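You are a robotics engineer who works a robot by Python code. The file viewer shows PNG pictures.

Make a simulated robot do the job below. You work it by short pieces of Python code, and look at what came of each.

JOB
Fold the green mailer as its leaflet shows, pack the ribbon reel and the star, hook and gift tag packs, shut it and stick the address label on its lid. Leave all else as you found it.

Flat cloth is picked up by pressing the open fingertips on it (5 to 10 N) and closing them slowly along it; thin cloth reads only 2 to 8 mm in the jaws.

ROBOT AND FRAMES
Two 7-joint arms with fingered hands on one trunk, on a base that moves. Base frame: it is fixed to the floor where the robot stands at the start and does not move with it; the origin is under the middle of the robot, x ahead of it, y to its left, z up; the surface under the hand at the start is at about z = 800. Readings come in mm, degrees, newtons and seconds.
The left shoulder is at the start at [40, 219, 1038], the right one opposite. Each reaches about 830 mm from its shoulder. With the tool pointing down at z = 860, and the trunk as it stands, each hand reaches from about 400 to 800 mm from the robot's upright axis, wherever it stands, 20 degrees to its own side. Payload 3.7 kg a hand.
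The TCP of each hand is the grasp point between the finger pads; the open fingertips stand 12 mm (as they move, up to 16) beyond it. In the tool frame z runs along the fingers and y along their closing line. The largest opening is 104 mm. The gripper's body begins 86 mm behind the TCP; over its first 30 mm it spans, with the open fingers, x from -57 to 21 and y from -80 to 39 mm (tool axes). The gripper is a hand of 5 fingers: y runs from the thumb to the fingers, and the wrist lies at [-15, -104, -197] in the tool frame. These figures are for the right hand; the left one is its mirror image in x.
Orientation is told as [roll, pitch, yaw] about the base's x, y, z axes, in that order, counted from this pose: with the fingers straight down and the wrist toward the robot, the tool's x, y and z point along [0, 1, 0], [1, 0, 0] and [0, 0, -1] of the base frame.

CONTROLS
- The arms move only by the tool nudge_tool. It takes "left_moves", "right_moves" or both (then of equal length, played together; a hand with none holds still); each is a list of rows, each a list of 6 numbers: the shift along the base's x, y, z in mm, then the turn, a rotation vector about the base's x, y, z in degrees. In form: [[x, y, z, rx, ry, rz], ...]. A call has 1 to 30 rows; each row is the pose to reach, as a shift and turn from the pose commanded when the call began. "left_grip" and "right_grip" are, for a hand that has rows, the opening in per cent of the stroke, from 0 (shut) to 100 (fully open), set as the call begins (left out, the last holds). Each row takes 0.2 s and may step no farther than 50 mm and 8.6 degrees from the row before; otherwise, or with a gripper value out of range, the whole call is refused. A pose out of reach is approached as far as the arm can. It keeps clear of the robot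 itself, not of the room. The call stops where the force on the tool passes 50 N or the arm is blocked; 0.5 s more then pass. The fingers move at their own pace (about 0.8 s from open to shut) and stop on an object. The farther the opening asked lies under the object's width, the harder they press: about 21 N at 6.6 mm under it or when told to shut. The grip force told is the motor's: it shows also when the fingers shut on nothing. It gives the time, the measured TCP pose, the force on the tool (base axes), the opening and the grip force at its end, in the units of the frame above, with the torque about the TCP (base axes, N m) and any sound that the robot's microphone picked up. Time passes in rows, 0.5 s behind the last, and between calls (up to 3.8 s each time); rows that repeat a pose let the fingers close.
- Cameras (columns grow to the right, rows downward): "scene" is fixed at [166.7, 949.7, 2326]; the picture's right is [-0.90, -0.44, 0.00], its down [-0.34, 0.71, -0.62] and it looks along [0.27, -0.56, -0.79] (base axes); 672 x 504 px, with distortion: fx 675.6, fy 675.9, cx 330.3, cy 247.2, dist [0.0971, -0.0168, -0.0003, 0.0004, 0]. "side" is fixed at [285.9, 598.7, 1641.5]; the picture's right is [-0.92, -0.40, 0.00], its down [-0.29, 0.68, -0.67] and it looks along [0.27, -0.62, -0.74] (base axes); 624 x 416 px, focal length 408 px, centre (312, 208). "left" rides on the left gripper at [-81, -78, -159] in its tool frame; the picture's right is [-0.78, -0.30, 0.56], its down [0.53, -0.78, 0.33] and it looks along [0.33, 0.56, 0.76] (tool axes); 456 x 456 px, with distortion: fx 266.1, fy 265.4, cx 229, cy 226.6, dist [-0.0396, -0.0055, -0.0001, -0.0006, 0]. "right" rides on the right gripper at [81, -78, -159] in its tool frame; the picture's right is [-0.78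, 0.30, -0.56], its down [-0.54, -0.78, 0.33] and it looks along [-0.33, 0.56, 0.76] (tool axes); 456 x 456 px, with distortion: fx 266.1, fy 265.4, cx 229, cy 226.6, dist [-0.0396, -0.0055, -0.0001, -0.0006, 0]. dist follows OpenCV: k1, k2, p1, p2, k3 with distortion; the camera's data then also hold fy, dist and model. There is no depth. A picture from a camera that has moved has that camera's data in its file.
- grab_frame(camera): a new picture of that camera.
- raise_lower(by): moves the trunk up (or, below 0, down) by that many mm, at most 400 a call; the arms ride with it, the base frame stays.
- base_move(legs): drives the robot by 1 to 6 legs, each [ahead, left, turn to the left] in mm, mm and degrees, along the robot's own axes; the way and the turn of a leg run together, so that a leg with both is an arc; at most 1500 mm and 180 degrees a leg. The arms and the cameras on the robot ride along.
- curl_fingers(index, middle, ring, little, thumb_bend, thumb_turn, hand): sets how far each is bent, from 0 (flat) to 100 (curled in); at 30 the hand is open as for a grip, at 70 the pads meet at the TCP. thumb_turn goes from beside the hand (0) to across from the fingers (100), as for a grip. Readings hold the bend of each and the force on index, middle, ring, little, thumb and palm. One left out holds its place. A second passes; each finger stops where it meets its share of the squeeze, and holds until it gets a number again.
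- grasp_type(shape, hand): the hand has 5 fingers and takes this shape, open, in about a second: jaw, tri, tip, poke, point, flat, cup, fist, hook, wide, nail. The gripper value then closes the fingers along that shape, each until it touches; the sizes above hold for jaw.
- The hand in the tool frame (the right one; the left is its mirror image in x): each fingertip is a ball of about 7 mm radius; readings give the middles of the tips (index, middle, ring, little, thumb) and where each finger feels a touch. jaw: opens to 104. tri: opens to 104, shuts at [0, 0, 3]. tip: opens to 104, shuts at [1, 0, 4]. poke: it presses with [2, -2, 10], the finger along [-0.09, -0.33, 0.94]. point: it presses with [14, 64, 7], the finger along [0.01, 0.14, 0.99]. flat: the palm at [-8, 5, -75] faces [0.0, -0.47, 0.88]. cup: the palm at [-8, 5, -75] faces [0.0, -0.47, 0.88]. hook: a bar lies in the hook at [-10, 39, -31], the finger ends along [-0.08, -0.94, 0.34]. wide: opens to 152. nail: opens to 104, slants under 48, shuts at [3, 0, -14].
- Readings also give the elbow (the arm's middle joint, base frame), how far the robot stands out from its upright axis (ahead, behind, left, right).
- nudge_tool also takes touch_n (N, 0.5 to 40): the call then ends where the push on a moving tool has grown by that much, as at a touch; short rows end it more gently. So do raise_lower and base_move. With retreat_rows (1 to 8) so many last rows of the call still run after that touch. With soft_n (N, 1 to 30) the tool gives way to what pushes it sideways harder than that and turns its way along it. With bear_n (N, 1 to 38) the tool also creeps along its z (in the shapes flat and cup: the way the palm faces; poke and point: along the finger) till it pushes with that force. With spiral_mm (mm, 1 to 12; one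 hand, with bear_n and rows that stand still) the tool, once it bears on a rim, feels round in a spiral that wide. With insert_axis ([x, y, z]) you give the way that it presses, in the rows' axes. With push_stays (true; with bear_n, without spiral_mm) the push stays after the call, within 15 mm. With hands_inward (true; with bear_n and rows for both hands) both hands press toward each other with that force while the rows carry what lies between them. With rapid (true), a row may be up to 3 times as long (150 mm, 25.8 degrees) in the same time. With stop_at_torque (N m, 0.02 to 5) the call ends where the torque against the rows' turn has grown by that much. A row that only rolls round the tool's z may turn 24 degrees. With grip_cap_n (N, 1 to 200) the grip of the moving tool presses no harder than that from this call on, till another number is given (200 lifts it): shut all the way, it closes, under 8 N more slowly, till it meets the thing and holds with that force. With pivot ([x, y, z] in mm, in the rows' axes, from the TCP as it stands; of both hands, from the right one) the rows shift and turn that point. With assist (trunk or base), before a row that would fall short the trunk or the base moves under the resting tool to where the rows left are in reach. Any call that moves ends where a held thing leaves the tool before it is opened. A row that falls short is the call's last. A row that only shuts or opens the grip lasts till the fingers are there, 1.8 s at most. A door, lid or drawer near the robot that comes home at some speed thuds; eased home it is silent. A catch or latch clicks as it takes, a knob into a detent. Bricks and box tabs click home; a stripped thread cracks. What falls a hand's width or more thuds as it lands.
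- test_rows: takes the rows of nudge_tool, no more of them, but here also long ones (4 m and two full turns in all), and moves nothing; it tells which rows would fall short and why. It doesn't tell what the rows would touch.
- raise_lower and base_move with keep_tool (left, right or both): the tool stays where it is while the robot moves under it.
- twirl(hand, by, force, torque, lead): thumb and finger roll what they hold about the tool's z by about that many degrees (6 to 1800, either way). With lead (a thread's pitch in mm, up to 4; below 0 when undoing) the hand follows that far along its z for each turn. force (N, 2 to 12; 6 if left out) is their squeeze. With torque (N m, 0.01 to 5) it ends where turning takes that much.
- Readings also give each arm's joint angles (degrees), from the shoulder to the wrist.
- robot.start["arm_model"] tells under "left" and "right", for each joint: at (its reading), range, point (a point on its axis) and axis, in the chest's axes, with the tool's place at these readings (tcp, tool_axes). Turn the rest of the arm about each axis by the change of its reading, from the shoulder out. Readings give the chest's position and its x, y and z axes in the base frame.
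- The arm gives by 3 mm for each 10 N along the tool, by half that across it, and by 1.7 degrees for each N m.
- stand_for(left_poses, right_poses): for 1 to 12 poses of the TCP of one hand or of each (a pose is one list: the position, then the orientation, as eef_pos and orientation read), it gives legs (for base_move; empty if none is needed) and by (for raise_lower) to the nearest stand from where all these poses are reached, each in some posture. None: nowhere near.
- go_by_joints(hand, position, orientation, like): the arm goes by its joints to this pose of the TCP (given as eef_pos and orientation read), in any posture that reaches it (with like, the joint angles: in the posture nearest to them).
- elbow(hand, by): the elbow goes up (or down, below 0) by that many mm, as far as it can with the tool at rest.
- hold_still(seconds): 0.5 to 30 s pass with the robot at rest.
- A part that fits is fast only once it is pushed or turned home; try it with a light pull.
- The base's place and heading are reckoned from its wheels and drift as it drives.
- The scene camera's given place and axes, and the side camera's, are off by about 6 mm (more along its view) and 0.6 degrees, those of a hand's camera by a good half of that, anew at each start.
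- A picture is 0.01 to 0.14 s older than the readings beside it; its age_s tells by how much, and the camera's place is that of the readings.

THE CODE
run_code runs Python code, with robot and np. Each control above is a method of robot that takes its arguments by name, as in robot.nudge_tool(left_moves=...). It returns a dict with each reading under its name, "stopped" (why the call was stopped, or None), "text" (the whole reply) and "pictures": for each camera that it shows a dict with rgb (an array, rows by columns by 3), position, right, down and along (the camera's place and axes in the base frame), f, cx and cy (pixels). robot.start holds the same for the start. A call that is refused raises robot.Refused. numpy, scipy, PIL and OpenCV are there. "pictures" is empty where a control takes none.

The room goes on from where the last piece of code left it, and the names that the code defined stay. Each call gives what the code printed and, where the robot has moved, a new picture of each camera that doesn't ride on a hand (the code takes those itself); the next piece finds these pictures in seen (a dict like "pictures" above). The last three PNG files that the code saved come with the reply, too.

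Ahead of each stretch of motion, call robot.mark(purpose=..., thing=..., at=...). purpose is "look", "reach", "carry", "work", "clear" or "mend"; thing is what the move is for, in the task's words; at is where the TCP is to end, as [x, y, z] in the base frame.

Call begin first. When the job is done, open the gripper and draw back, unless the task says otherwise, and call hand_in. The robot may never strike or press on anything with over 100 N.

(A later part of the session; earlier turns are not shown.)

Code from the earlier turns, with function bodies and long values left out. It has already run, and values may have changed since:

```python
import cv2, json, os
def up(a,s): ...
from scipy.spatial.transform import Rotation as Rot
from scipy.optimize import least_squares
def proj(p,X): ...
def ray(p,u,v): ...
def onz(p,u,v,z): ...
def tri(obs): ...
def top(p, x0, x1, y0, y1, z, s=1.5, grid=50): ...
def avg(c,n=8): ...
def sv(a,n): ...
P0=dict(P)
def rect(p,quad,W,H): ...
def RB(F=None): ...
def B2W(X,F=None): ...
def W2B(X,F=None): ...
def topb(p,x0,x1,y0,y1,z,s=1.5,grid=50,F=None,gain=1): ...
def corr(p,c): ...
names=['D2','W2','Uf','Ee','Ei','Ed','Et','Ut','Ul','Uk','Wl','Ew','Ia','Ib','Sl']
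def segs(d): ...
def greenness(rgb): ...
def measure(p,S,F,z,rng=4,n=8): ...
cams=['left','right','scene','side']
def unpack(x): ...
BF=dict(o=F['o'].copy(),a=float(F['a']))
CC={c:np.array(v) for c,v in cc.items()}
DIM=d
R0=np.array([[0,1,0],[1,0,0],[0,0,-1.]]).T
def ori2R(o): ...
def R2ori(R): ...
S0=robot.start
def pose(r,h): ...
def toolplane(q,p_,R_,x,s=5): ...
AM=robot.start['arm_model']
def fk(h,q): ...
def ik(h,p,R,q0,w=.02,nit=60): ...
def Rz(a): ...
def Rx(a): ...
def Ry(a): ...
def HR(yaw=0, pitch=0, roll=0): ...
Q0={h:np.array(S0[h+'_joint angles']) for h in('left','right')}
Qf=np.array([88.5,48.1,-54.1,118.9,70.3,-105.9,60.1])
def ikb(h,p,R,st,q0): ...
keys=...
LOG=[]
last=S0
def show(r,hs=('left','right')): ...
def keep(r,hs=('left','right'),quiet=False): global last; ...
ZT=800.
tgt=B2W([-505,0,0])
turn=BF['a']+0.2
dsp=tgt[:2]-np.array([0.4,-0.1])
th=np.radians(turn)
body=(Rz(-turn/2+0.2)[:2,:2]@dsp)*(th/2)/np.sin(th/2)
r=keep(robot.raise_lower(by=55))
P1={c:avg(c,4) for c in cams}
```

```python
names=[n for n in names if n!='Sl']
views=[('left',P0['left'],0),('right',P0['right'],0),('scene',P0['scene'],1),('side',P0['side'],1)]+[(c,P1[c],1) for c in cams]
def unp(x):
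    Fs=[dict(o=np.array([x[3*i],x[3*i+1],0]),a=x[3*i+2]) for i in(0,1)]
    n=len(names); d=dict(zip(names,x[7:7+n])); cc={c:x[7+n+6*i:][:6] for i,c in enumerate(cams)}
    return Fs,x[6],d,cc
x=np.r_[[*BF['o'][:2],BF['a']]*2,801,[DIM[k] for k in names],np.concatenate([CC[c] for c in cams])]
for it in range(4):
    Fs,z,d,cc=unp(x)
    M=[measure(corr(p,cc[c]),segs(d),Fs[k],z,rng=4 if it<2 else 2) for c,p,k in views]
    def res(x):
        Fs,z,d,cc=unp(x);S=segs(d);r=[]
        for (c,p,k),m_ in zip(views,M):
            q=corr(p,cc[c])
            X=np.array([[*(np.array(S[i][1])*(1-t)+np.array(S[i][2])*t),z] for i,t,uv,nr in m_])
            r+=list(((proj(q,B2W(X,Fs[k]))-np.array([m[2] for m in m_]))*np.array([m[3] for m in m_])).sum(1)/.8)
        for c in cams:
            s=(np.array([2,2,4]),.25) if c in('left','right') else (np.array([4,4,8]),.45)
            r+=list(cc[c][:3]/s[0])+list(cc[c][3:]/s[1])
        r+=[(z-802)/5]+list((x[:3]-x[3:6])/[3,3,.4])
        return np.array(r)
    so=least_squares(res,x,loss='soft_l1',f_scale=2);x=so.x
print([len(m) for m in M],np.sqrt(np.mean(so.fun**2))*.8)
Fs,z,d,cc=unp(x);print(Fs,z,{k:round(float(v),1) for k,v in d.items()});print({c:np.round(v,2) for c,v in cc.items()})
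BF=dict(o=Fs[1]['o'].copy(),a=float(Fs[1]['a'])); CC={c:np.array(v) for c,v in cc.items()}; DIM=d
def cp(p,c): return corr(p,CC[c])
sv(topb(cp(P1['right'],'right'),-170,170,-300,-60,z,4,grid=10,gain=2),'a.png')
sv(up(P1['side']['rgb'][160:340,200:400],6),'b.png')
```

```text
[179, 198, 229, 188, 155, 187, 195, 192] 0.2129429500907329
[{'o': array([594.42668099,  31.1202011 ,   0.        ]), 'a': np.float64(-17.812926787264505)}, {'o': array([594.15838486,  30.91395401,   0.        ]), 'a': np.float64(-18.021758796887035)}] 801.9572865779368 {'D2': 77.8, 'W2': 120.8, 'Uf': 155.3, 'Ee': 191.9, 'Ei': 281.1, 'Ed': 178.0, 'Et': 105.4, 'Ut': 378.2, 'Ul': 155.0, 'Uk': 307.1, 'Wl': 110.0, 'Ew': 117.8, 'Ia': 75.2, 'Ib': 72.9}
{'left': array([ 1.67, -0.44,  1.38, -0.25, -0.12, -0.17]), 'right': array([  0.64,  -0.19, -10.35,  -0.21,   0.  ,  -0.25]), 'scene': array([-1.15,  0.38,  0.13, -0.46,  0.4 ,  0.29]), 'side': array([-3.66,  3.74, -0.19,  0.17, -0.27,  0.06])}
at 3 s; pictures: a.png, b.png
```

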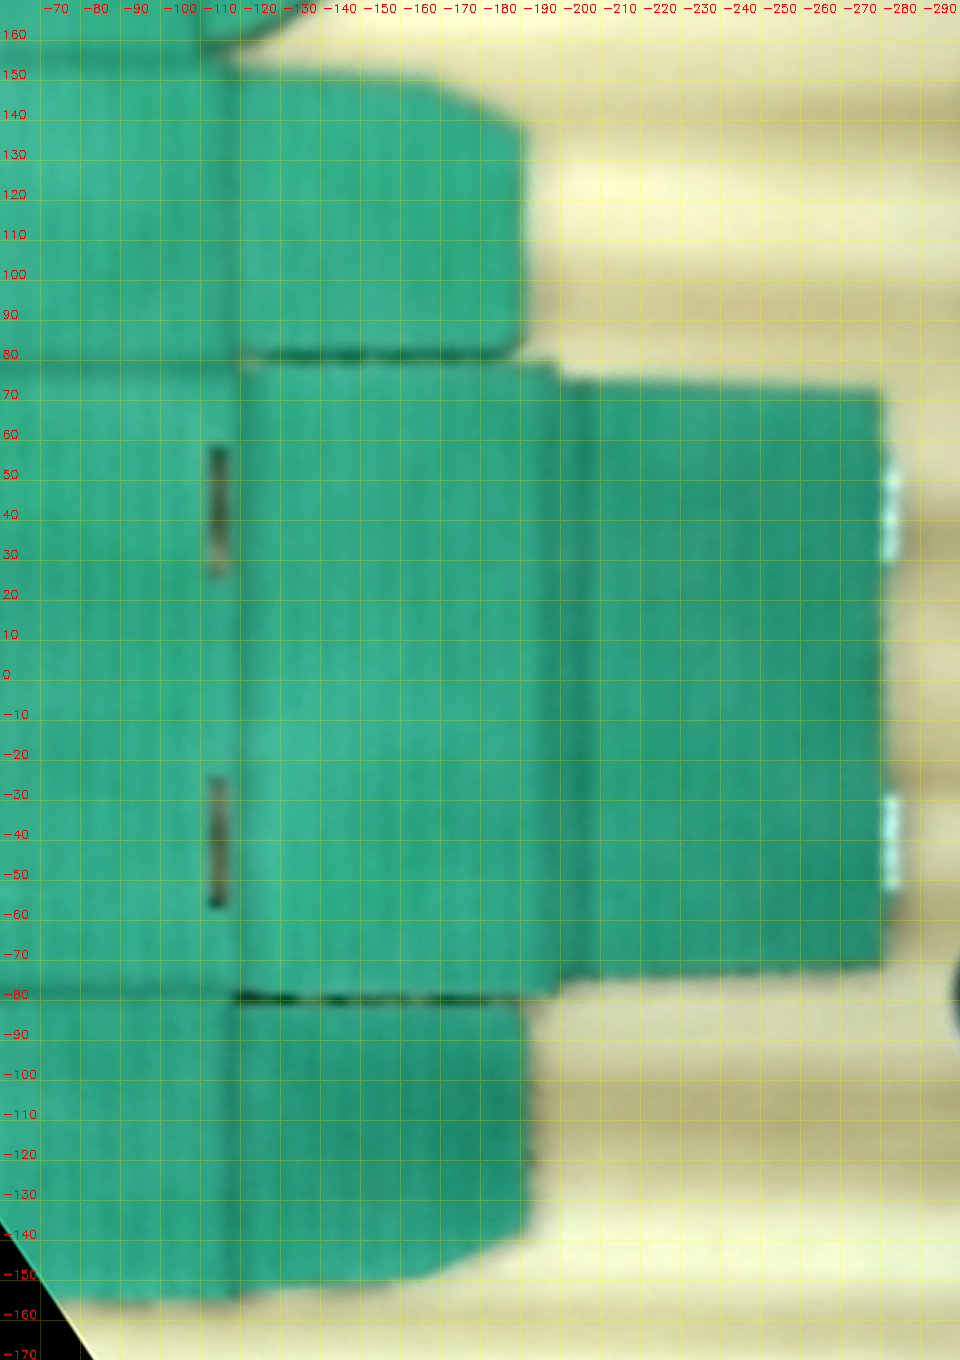

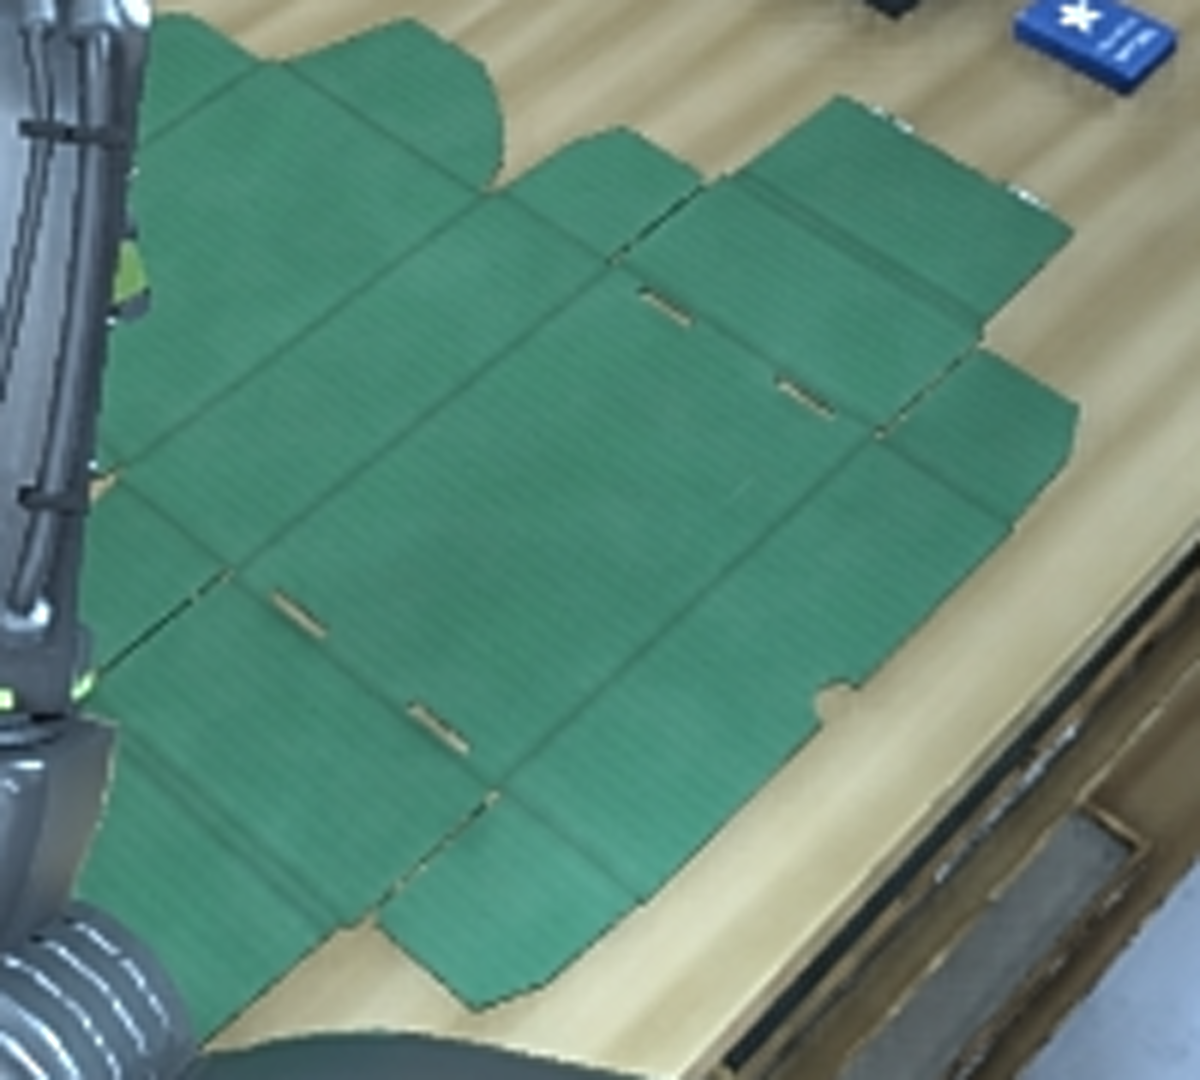

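```python
from scipy.spatial.transform import Slerp
def Wp(p): return B2W(np.asarray(p,float)+[0,0,ZT])
def Bp(p): return W2B(p)-[0,0,ZT]
def cur(h,r=None):
    p,R=pose(r or last,h); return Bp(p),RB().T@R
def chest(r=None):
    r=r or last; return Bp(r['chest position']),RB().T@np.array(r['chest axes']).T
def ikw(h,p,R,q0=None):
    c,Rc=chest(); q0=last[h+'_joint angles'] if q0 is None else q0
    q,e,ea,pts=ik(h,Rc.T@(np.array(p,float)-c),Rc.T@R,q0)
    lo,hi=np.array(AM[h]['range']).T
    return q,e,np.minimum(q-lo,hi-q).min(),pts@Rc.T+c
def fkw(h,q):
    c,Rc=chest(); p,R,pts,ax=fk(h,q); return Rc@p+c,Rc@R,pts@Rc.T+c,ax@Rc.T
def slerp(Ra,Rb,t): return Rot.from_rotvec(t*Rot.from_matrix(Rb@Ra.T).as_rotvec()).as_matrix()@Ra
def ang(Ra,Rb): return np.degrees(Rot.from_matrix(Rb@Ra.T).magnitude())
def line(a,b,step=45,dstep=8,n=None):
    n=n or max(1,int(np.ceil(max(np.linalg.norm(np.array(b[0])-a[0])/step,ang(a[1],b[1])/dstep))))
    return [(np.array(a[0])*(1-t)+np.array(b[0])*t,slerp(a[1],b[1],t)) for t in np.arange(1,n+1)/n]
def curve(wps,step=45,dstep=8,n=None,rad=40):
    # rounded polyline through poses, resampled evenly in time
    wps=[(np.array(p,float),R) for p,R in wps]; D=[wps[0]]
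    for i in range(1,len(wps)):
        a,b=wps[i-1],wps[i]; L=max(np.linalg.norm(b[0]-a[0]),1e-6)
        if i<len(wps)-1:
            c=wps[i+1];L2=max(np.linalg.norm(c[0]-b[0]),1e-6); t1=min(.5,rad/L);t2=min(.5,rad/L2)
            e=(b[0]+(a[0]-b[0])*t1,slerp(b[1],a[1],t1)); f=(b[0]+(c[0]-b[0])*t2,slerp(b[1],c[1],t2))
            D+=line(D[-1],e,n=20)
            for t in np.arange(1,21)/20: D.append(((1-t)**2*e[0]+2*t*(1-t)*b[0]+t*t*f[0],slerp(slerp(e[1],b[1],t),slerp(b[1],f[1],t),t)))
        else: D+=line(D[-1],b,n=20)
    s=np.r_[0,np.cumsum([max(np.linalg.norm(D[i+1][0]-D[i][0])/step,ang(D[i][1],D[i+1][1])/dstep,1e-9) for i in range(len(D)-1)])]
    n=n or max(1,int(np.ceil(s[-1]))); out=[]
    for t in np.arange(1,n+1)/n*s[-1]:
        j=min(np.searchsorted(s,t),len(s)-1);j=max(j,1);f=(t-s[j-1])/(s[j]-s[j-1])
        out.append((D[j-1][0]*(1-f)+D[j][0]*f,slerp(D[j-1][1],D[j][1],f)))
    return out
def rows(base,ps):
    return [[*map(float,RB()@(p-base[0])),*map(float,np.degrees(RB()@Rot.from_matrix(R@base[1].T).as_rotvec()))] for p,R in ps]
def go(L=None,R=None,lb=None,rb=None,test=False,quiet=False,**kw):
    a={}
    if L is not None and R is not None:
        n=max(len(L),len(R)); L=L+[L[-1]]*(n-len(L)); R=R+[R[-1]]*(n-len(R))
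    if L is not None: a['left_moves']=rows(lb or cur('left'),L)
    if R is not None: a['right_moves']=rows(rb or cur('right'),R)
    if test: return robot.test_rows(**a)['text']
    return keep(robot.nudge_tool(**a,**kw),quiet=quiet)
def mark(p,t,at): robot.mark(purpose=p,thing=t,at=[float(v) for v in Wp(at)])
pre=(np.array([-135,-80,130.]),HR(0,10))
qa=np.array(last['right_joint angles']); qb,e,m,pts=ikw('right',*pre,Qf); print(qb.round(),e,m)
for t in np.linspace(0,1,9):
    p,R,pts,ax=fkw('right',qa+(qb-qa)*t); print(p.round(),pts[5].round(),pts[3].round())
print(go(R=[pre,(np.array([-140,-80,10.]),HR(0,10))],test=True))
```

```text
[ 109.   31. -104.  143.   53.  -93.  114.] 5.9369292794200295 1.0
[ -53. -194.  254.] [-157. -208.  452.] [-239. -444.  298.]
[-113.  -52.  261.] [-166. -180.  436.] [-231. -435.  307.]
[-192.   41.  313.] [-178. -155.  419.] [-223. -426.  316.]
[-226.   86.  380.] [-191. -134.  401.] [-216. -417.  325.]
[-199.  104.  411.] [-206. -118.  382.] [-210. -407.  336.]
[-148.  106.  379.] [-221. -105.  362.] [-206. -398.  346.]
[-110.   82.  296.] [-236.  -97.  343.] [-202. -388.  357.]
[-105.   20.  200.] [-252.  -93.  324.] [-199. -379.  369.]
[-129.  -80.  131.] [-267.  -94.  307.] [-196. -369.  380.]
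right hand would fall short: row 2 (row 2: joint 4 at its end (1 is at the shoulder); short by 111.0 mm and 0.0 degrees; another posture of the arm reaches the last pose; with assist the robot looks for a place from which the rows are in reach)
right fingertips at the last pose, as now bent (base frame): [[491.0, -15.0, 819.0], [487.0, -31.0, 818.0], [481.0, -47.0, 822.0], [471.0, -60.0, 840.0], [379.0, 15.0, 799.0]]
at 3 s; pictures: scene, side
```

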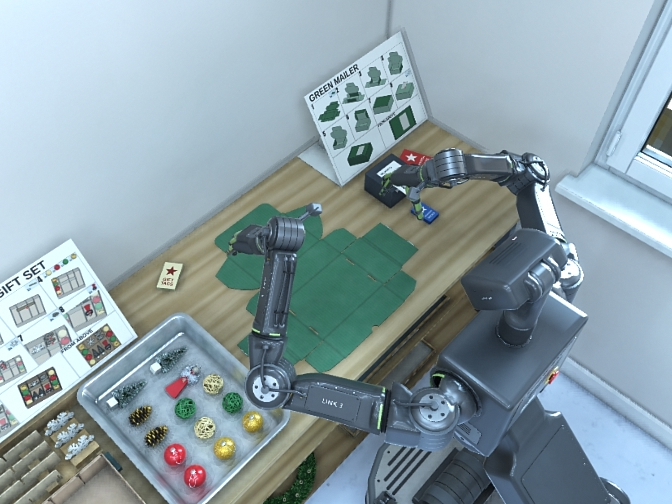

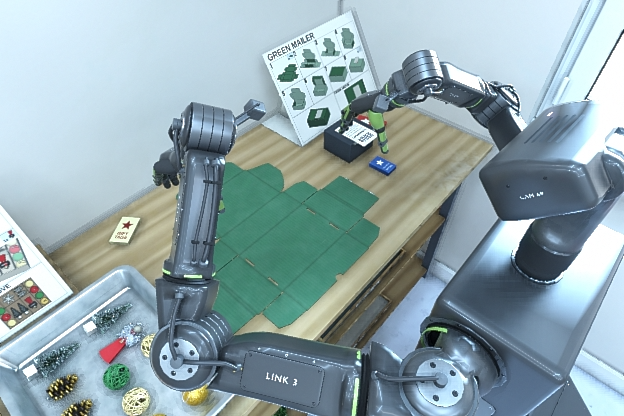

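```python
pre=(np.array([-115,-70,110.]),HR(-15,5))
qb,e,m,pts=ikw('right',*pre,Qf); print(qb.round(),e,m)
print(ikw('right',np.array([-145,-62,0.]),HR(-15,8),qb)[:3])
def gj(h,P_,like=None):
    a=dict(hand=h,position=Wp(P_[0]).tolist(),orientation=R2ori(RB()@P_[1]).tolist())
    if like is not None: a['like']=[float(v) for v in like]
    return keep(robot.go_by_joints(**a))
mark('reach','green mailer front wall',pre[0])
try: gj('right',pre,qb)
except robot.Refused as e: print('refused',e)
```

```text
[ 111.   23. -108.  133.   63.  -94.  126.] 3.6535994161631723e-13 11.012682538596579
(array([  84.26855811,   18.14427853, -111.98188109,  133.05792509,
         36.46913785, -108.01054126,  131.64160397]), np.float64(4.0294727565304315e-13), np.float64(6.9894587374175785))
t 9.7 stopped: None
 l: p [ 42.5 192.2 309.4] ypr [-0.3 -0.1  0. ] F [0.1 0.  0.1] T [0.03 0.02 0.02] jaw w 103.5 ff [0.0, 0.0, 0.1, 0.1, 0.0, 0.0] q [90, 33, -46, 92, 58, -109, 41]
 r: p [-115.9  -69.   109.9] ypr [-15.    4.8   0.3] F [ 0.3 -0.1  0. ] T [ 0.01 -0.01  0.02] jaw w 103.8 ff [0.0, 0.0, 0.1, 0.0, 0.0, 0.0] q [108, 24, -105, 133, 62, -96, 124]
at 10 s; pictures: scene, side
```

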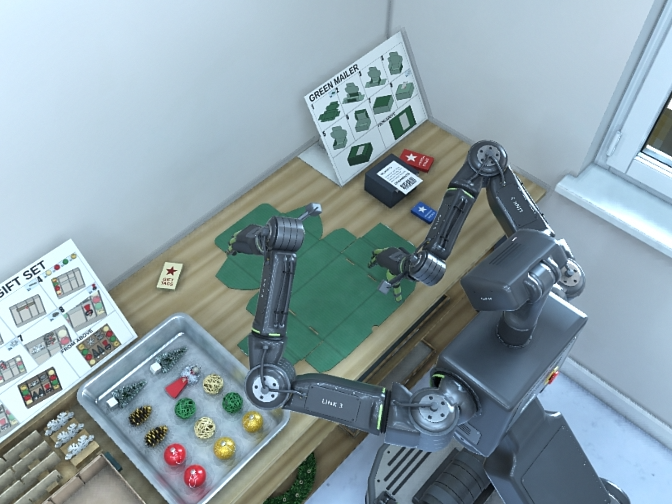

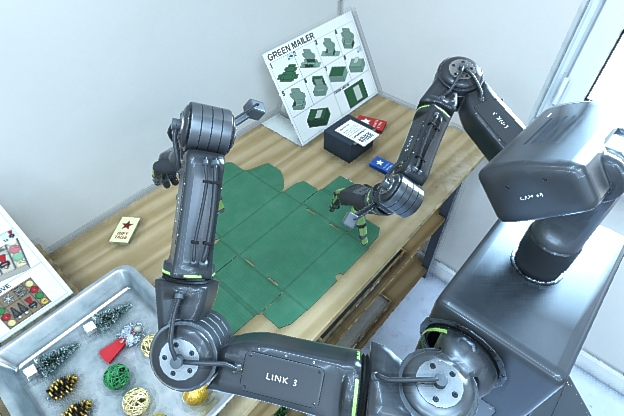

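```python
P2={c:avg(c,10) for c in cams}
mark('reach','green mailer',[5,35,30])
keep(robot.grasp_type(shape='poke',hand='left'),quiet=True)
keep(robot.grasp_type(shape='nail',hand='right'),quiet=True)
print(last['left_fingertips'],last['left_bend'],last['right_fingertips'],last['right_bend'])
RH=HR(-80,19,0)
print(RH@np.array([0.09,-0.33,0.94]))
Lp=curve([cur('left'),(np.array([10,60,90.]),HR(-70,17)),(np.array([5,35,22.]),RH)],step=40,dstep=7.5)
Rp=line(cur('right'),(np.array([-143,-62,25.]),HR(-15,8)),n=len(Lp))
print(len(Lp),go(Lp,Rp,test=True))
```

```text
[[-2.1, -0.7, 3.2], [9.4, -3.2, -46.8], [24.8, -7.0, -55.6], [36.6, -8.6, -61.6], [-5.7, -3.4, -40.9]] [71.0, 93.0, 95.0, 96.0, 100.0, 100.0] [[0.2, 58.5, 2.2], [-8.9, -4.3, -45.0], [-24.4, -7.3, -53.0], [-36.5, -9.7, -56.1], [0.5, -58.8, 2.2]] [31.0, 92.0, 93.0, 92.0, 30.0, 97.0]
[ 0.08759305  0.02152444 -0.99622495]
12 every row is in reach
left fingertips at the last pose, as now bent (base frame): [[606.0, 61.0, 821.0], [620.0, 79.0, 867.0], [637.0, 83.0, 874.0], [649.0, 84.0, 879.0], [605.0, 79.0, 862.0]]
right fingertips at the last pose, as now bent (base frame): [[488.0, -16.0, 831.0], [426.0, 14.0, 870.0], [414.0, 2.0, 878.0], [406.0, -7.0, 882.0], [390.0, 48.0, 815.0]]
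at 12 s; pictures: scene, side
```

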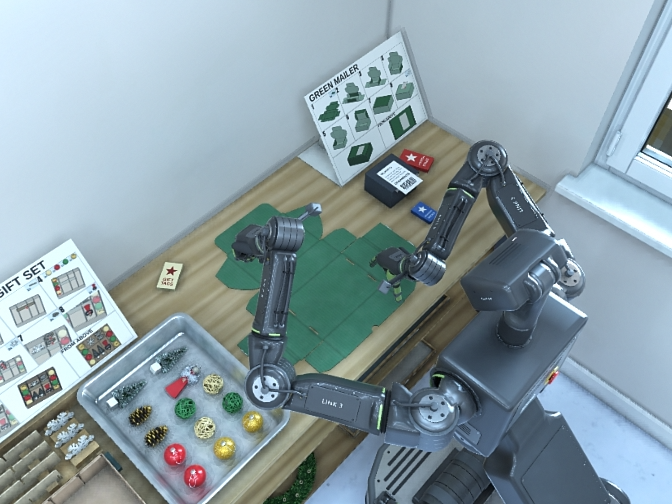

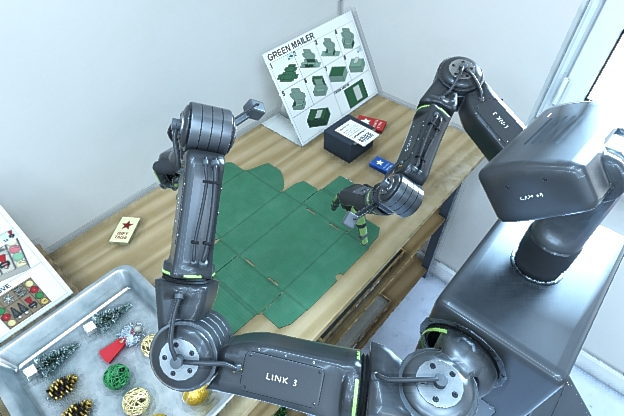

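```python
r=go(Lp,Rp,right_grip=32)
print(r['right_fingertips'],r['right_bend'])
def snap(c,n=3): return cp(avg(c,n),c)
pr=snap('right');pl=snap('left')
sv(np.hstack([up(pl['rgb'],1.6),up(pr['rgb'],1.6)]),'a.png')
p_,R_=pose(last,'right')
sv(toolplane(pr,p_,R_,0,s=10)[900:1550,500:1400],'b.png')
```

```text
t 18.0 stopped: None
 l: p [ 5.1 32.7 24.8] ypr [-80.   19.3  -0.1] F [ 0.4  0.6 -0.7] T [0.02 0.01 0.01] poke w 0.0 ff [0.0, 0.1, 0.0, 0.0, 0.0, 0.1] q [48, 30, -46, 88, 90, -62, -46]
 r: p [-142.9  -62.9   24.8] ypr [-15.3   7.9  -0.4] F [ 0.6 -0.1  0.7] T [-0.01  0.03  0.  ] nail w 34.1 ff [0.0, 0.0, 0.0, 0.0, 0.1, 0.0] q [97, 15, -117, 135, 47, -102, 139]
  | left joints allow a turn about the tool's z of: [130.0, -130.0]
  | right joints allow a turn about the tool's z of: [40.0, -90.0]
[[1.4, 23.5, -13.6], [-9.1, -4.1, -47.0], [-24.5, -7.1, -55.0], [-36.2, -9.2, -60.4], [1.8, -25.5, -14.1]] [69.0, 93.0, 95.0, 96.0, 50.0, 100.0]
at 18 s; pictures: scene, side, a.png, b.png
```

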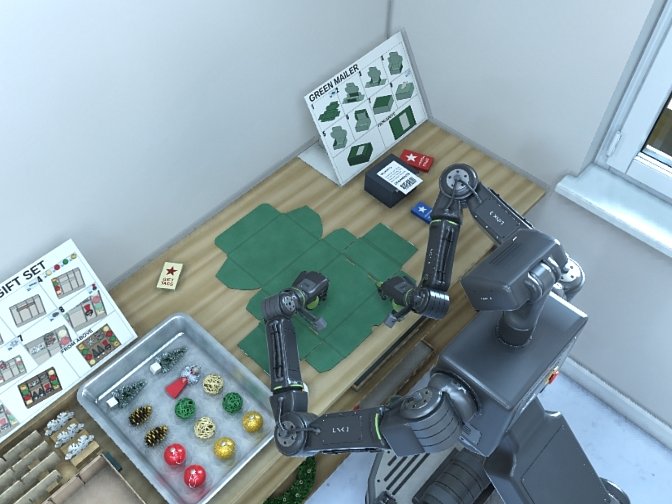

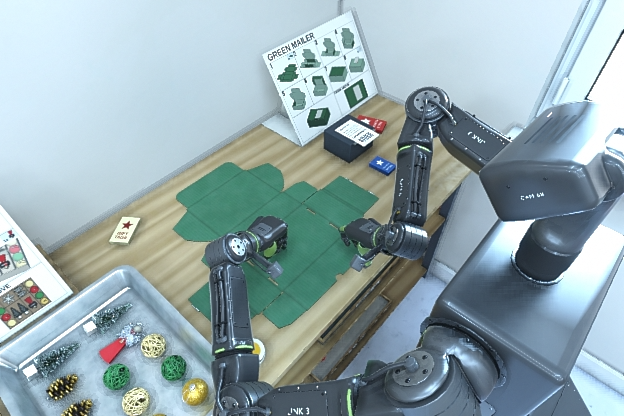

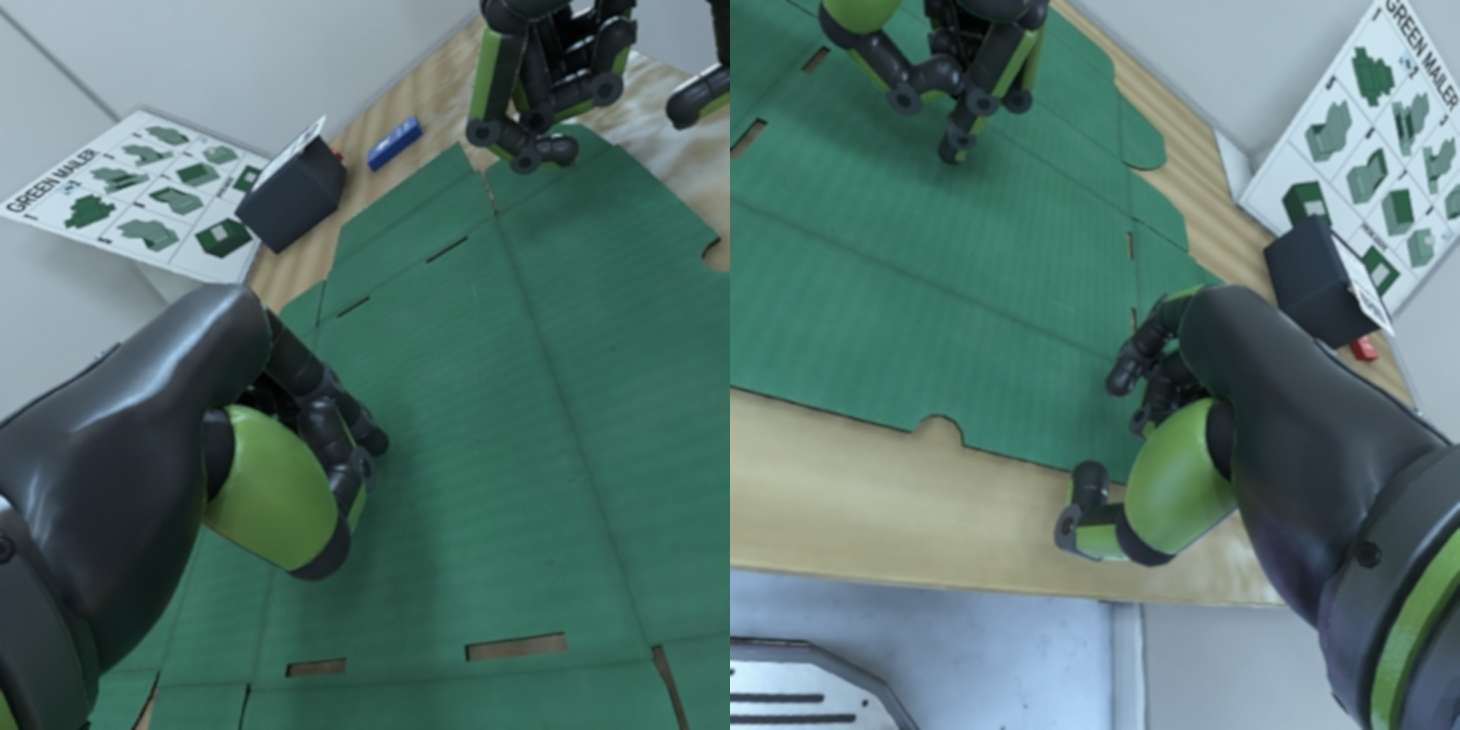

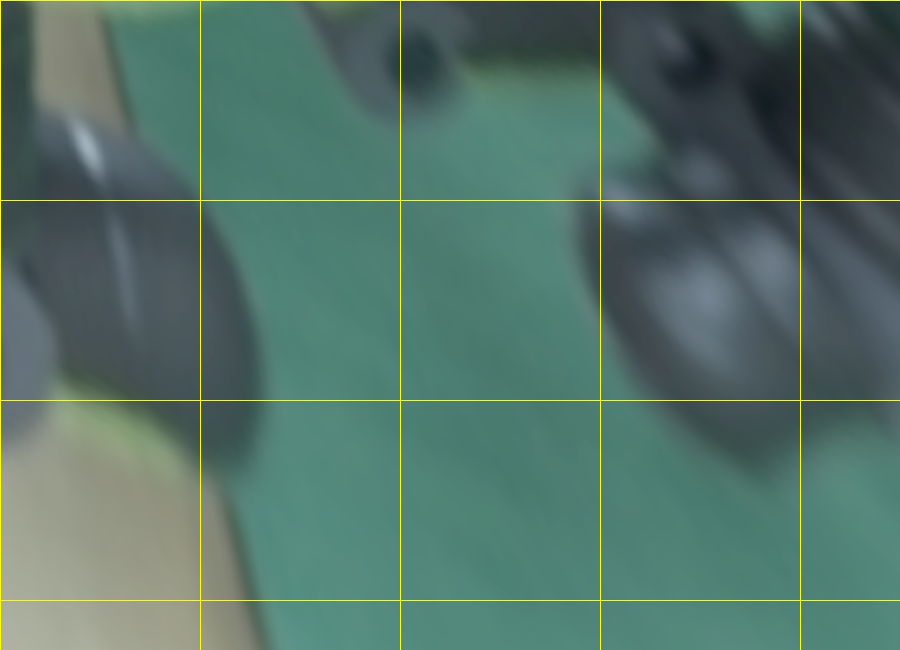

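```python
pl=snap('left',10)
def gam(im,g=.6): return (255*(im/255.)**g).astype(np.uint8)
im=gam(toolplane(pl,p_,R_,2,s=6))[300:930]
sv(im,'a.png')
sv(gam(up(pl['rgb'][0:125,280:456],6)),'b.png')
```

```text
at 18 s; pictures: a.png, b.png
```

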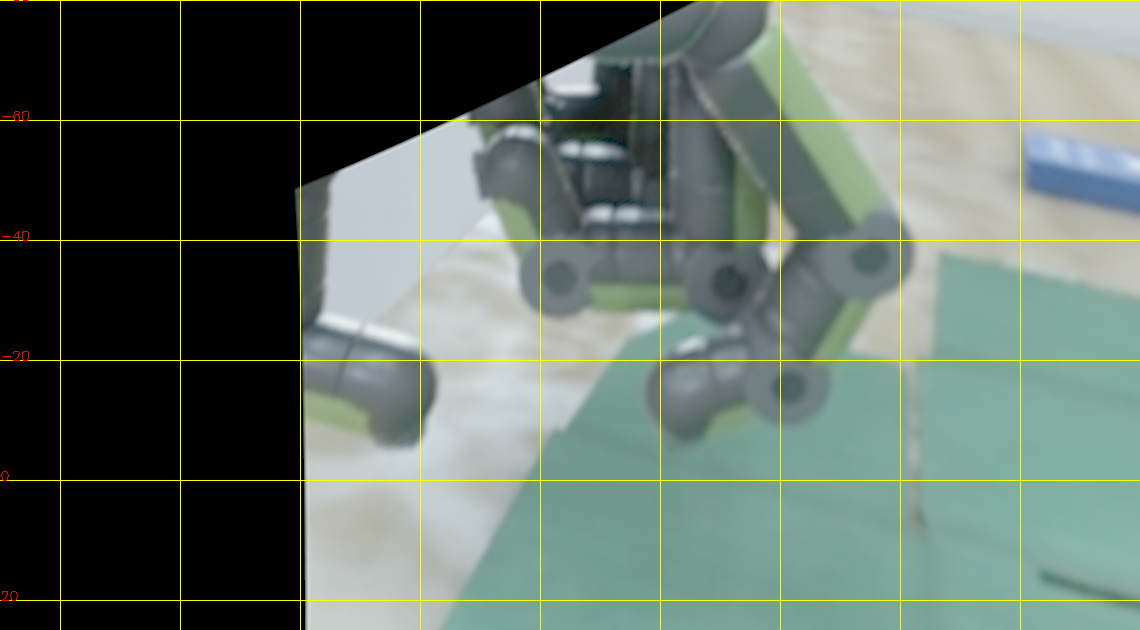

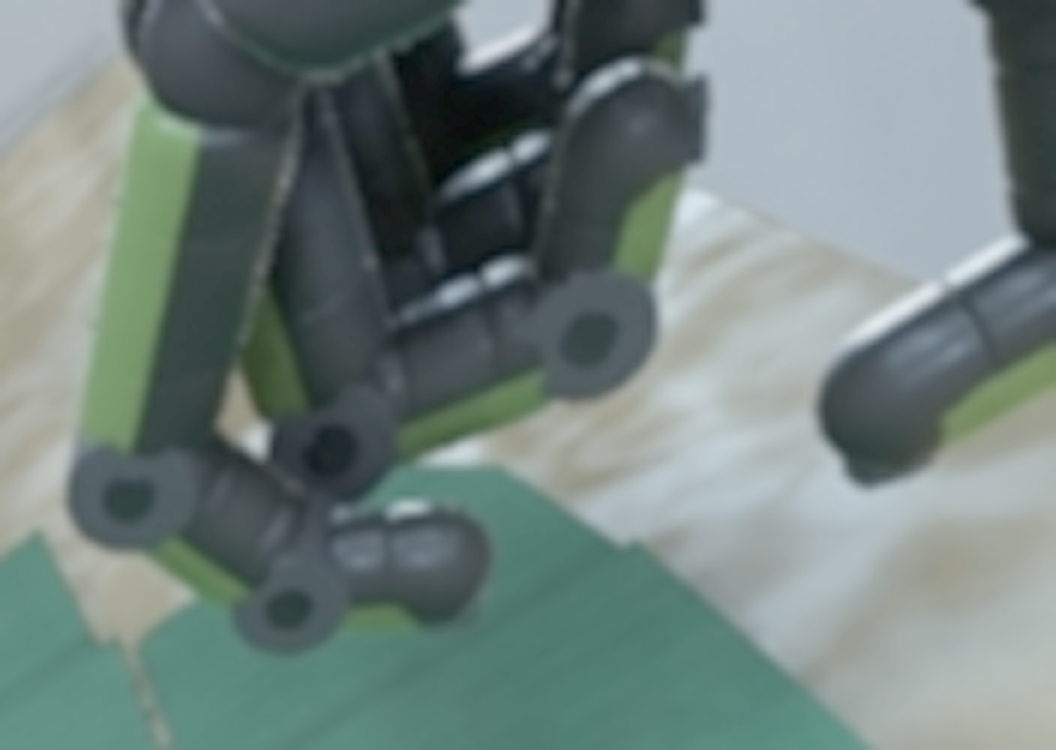

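```python
def tips(h,r=None):
    p,R=cur(h,r); return np.array((r or last)[h+'_fingertips'])@R.T+p
mark('work','green mailer: hold the base down',[5,33,11])
p,R=cur('left')
r=go(L=[(p+[0,0,-5],R),(p+[0,0,-9],R)]+[(p+[0,0,-9],R)]*3,bear_n=12,push_stays=True)
print(tips('left')[0],tips('right')[[0,4]])
Rn=HR(-15,9)
def at(h,i,pt,R): return (np.array(pt,float)-R@np.array(last[h+'_fingertips'][i]),R)
mark('reach','green mailer front wall',at('right',4,[-166,-57,9],Rn)[0])
r=go(R=[at('right',4,[-166,-57,z_],Rn) for z_ in (16,13,10,7,5)],touch_n=2)
print(tips('right')[[0,4]],r['right_fingertips'])
```

```text
t 19.3 stopped: None
 l: p [ 7.3 33.6 11.4] ypr [-80.1  19.9  -0.1] F [-0.3  0.7 11.8] T [-0.08  0.05  0.  ] poke w 0.0 ff [11.3, 0.0, 0.0, 0.0, 0.0, 0.0] q [46, 29, -46, 86, 91, -62, -49]
 r: p [-143.2  -62.9   24.7] ypr [-15.3   7.9  -0.4] F [-0.7 -0.   0.5] T [0.02 0.03 0.01] nail w 34.1 ff [0.1, 0.0, 0.0, 0.0, 0.1, 0.0] q [97, 15, -117, 134, 47, -102, 139]
  | left joints allow a turn about the tool's z of: [130.0, -130.0]
[ 4.49916678 33.37703005  9.49976614] [[-122.17558105  -67.10949693   41.39086625]
 [-168.95480228  -53.91297937   35.14856015]]
t 21.6 stopped: stopped in row 5 (right hand): the force on the tool changed by as much as was asked; the commanded pose now lies on the row's line, as far along as the tool got
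 l: p [ 6.2 35.6 10.9] ypr [-80.1  19.8  -0.2] F [-2.4  2.8 11.4] T [-0.04  0.07 -0.02] poke w 0.0 ff [11.7, 0.1, 0.0, 0.0, 0.0, 0.1] q [47, 30, -45, 86, 91, -62, -48]
 r: p [-140.   -65.1   -2.9] ypr [-15.    9.1   0.4] F [-0.9  1.   0. ] T [-0.02  0.03  0.01] nail w 34.1 ff [0.1, 0.0, 0.0, 0.1, 0.0, 0.1] q [95, 14, -122, 133, 41, -100, 141]
  | right joints allow a turn about the tool's z of: [40.0, -90.0]
  | stopped in row 5 (right hand): the force on the tool changed by as much as was asked; the commanded pose now lies on the row's line, as far along as the tool got
[[-119.30682662  -69.29572969   14.25486585]
 [-166.02057603  -56.38738527    7.00157278]] [[1.4, 23.5, -13.6], [-9.1, -4.1, -47.0], [-24.5, -7.1, -55.0], [-36.2, -9.2, -60.4], [1.8, -25.5, -14.1]]
at 22 s; pictures: scene, side
```

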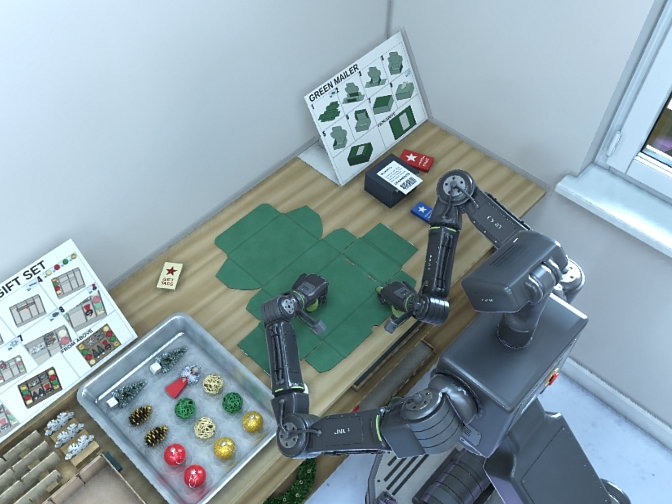

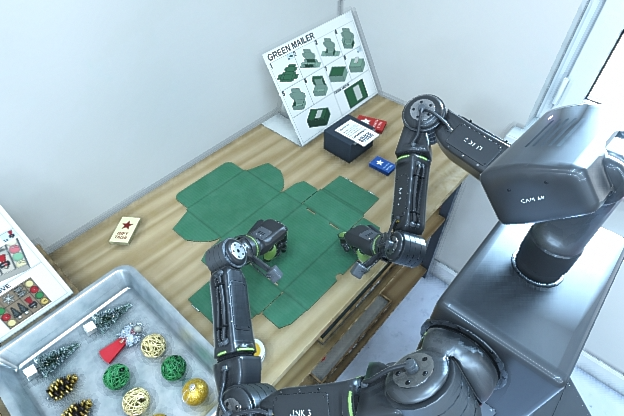

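```python
pl=snap('left',8);pr=snap('right',8)
def crop(p,X,w,s,g=.65,h=None):
    h=h or w
    uv=proj(p,Wp(X)); M=np.array([[1/s,0,uv[0]-w/2],[0,1/s,uv[1]-h/2]])
    return gam(cv2.warpAffine(p['rgb'],M,(int(w*s),int(h*s)),flags=cv2.INTER_CUBIC|cv2.WARP_INVERSE_MAP),g)
t=tips('right')[4]
sv(np.hstack([crop(pl,t,80,8),crop(pr,t,80,8)]),'a.png')
print(proj(pl,Wp(t)))
```

```text
[431.9662095   85.64821988]
at 22 s; pictures: a.png
```

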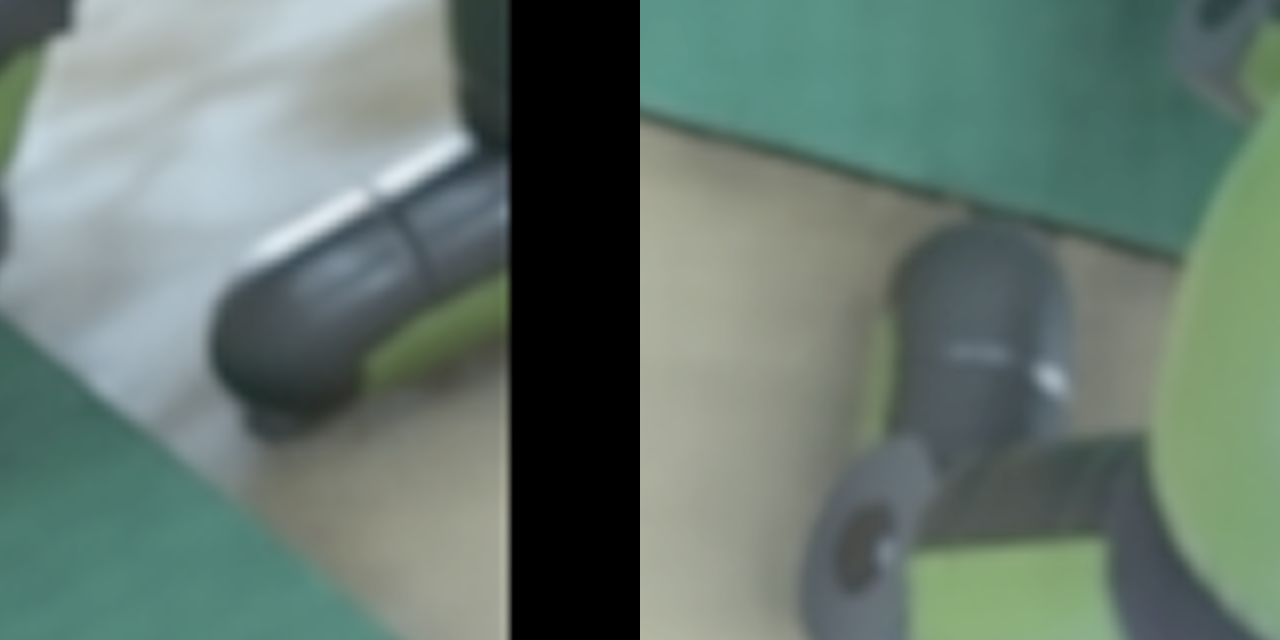

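```python
mark('work','green mailer front wall',cur('right')[0]+[11,0,0])
p,R=cur('right')
r=go(R=[(p+[d_,0,0],R) for d_ in (0,2.5,5,7.5,10,11.5,11.5)],bear_n=2.5)
print(tips('right')[[0,4]],r['right_fingertips'][4])
pl=snap('left',5);pr=snap('right',5);t=tips('right')[4]
sv(np.hstack([crop(pl,t,80,8),crop(pr,t,80,8)]),'a.png')
```

```text
t 23.5 stopped: None
 l: p [ 7.7 34.1 11.1] ypr [-80.   19.9   0.1] F [-0.5  1.9 11.5] T [-0.15  0.05 -0.02] poke w 0.0 ff [12.1, 0.0, 0.0, 0.1, 0.1, 0.1] q [46, 30, -45, 86, 91, -62, -49]
 r: p [-129.5  -65.1   -1.3] ypr [-14.8   8.9   0.3] F [-5.  -1.   1.7] T [0.03 0.03 0.1 ] nail w 35.0 ff [0.0, 0.0, 0.0, 0.0, 5.7, 0.0] q [95, 15, -121, 132, 41, -98, 139]
  | right joints allow a turn about the tool's z of: [40.0, -90.0]
[[-108.72878097  -69.16513001   15.77900616]
 [-156.33902385  -57.33790424    9.71340615]] [0.7, -25.9, -15.2]
at 24 s; pictures: scene, side, a.png
```

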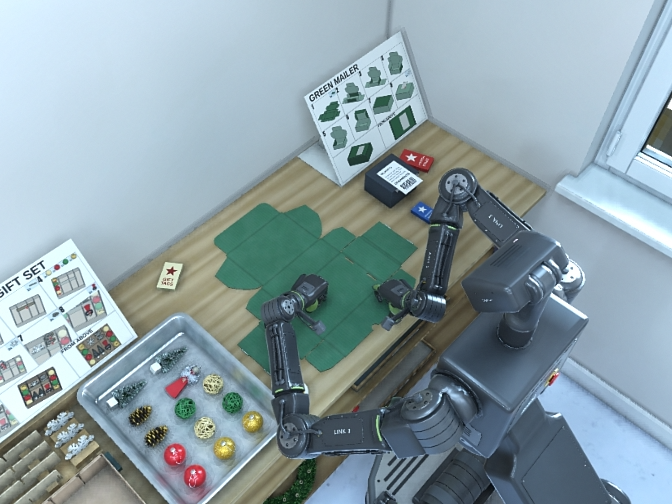

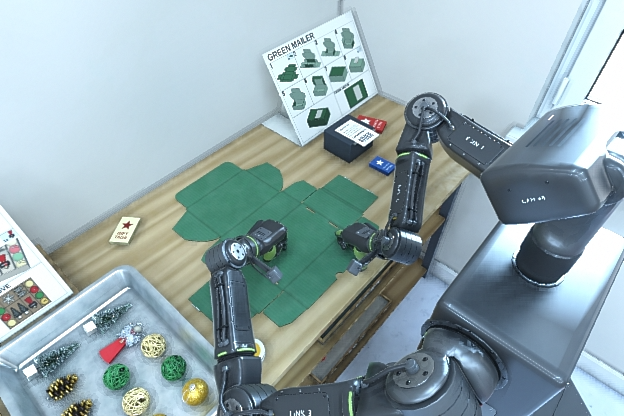

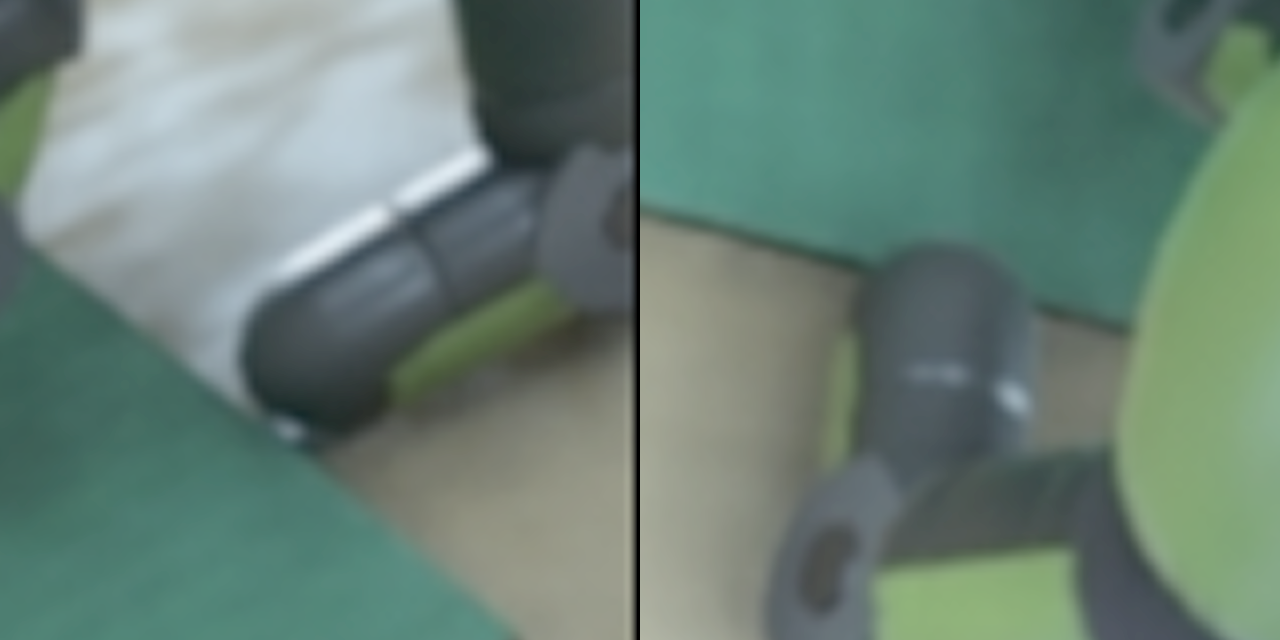

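```python
p,R=cur('right')
def arcd(h_,r_=77.5): return r_-np.sqrt(r_*r_-h_*h_)
r=go(R=[(p+[arcd(h_)+.05*h_,0,h_],R) for h_ in (2,4,7,10,13,16)])
print(tips('right')[[0,4]],r['right_fingertips'][4])
pl=snap('left',5);pr=snap('right',5);t=tips('right')[4]
sv(np.hstack([crop(pl,t,120,5),crop(pr,t,120,5)]),'a.png')
```

```text
t 25.2 stopped: None
 l: p [ 7.3 33.8 10.3] ypr [-79.9  19.8   0.1] F [ 0.1 -1.8 13.5] T [-0.18  0.    0.04] poke w 0.0 ff [12.5, 0.0, 0.0, 0.1, 0.0, 0.0] q [47, 29, -46, 86, 90, -62, -48]
 r: p [-126.3  -66.1   13.8] ypr [-15.1   9.2   0.4] F [-0.8  0.7 -0.3] T [ 0.02 -0.02  0.03] nail w 33.4 ff [0.1, 0.1, 0.0, 0.0, 0.0, 0.1] q [97, 16, -119, 132, 43, -99, 137]
  | right joints allow a turn about the tool's z of: [40.0, -90.0]
[[-105.65740207  -70.33978963   30.99158199]
 [-150.86713515  -57.55132031   25.21013867]] [2.0, -23.8, -15.4]
at 25 s; pictures: scene, side, a.png
```

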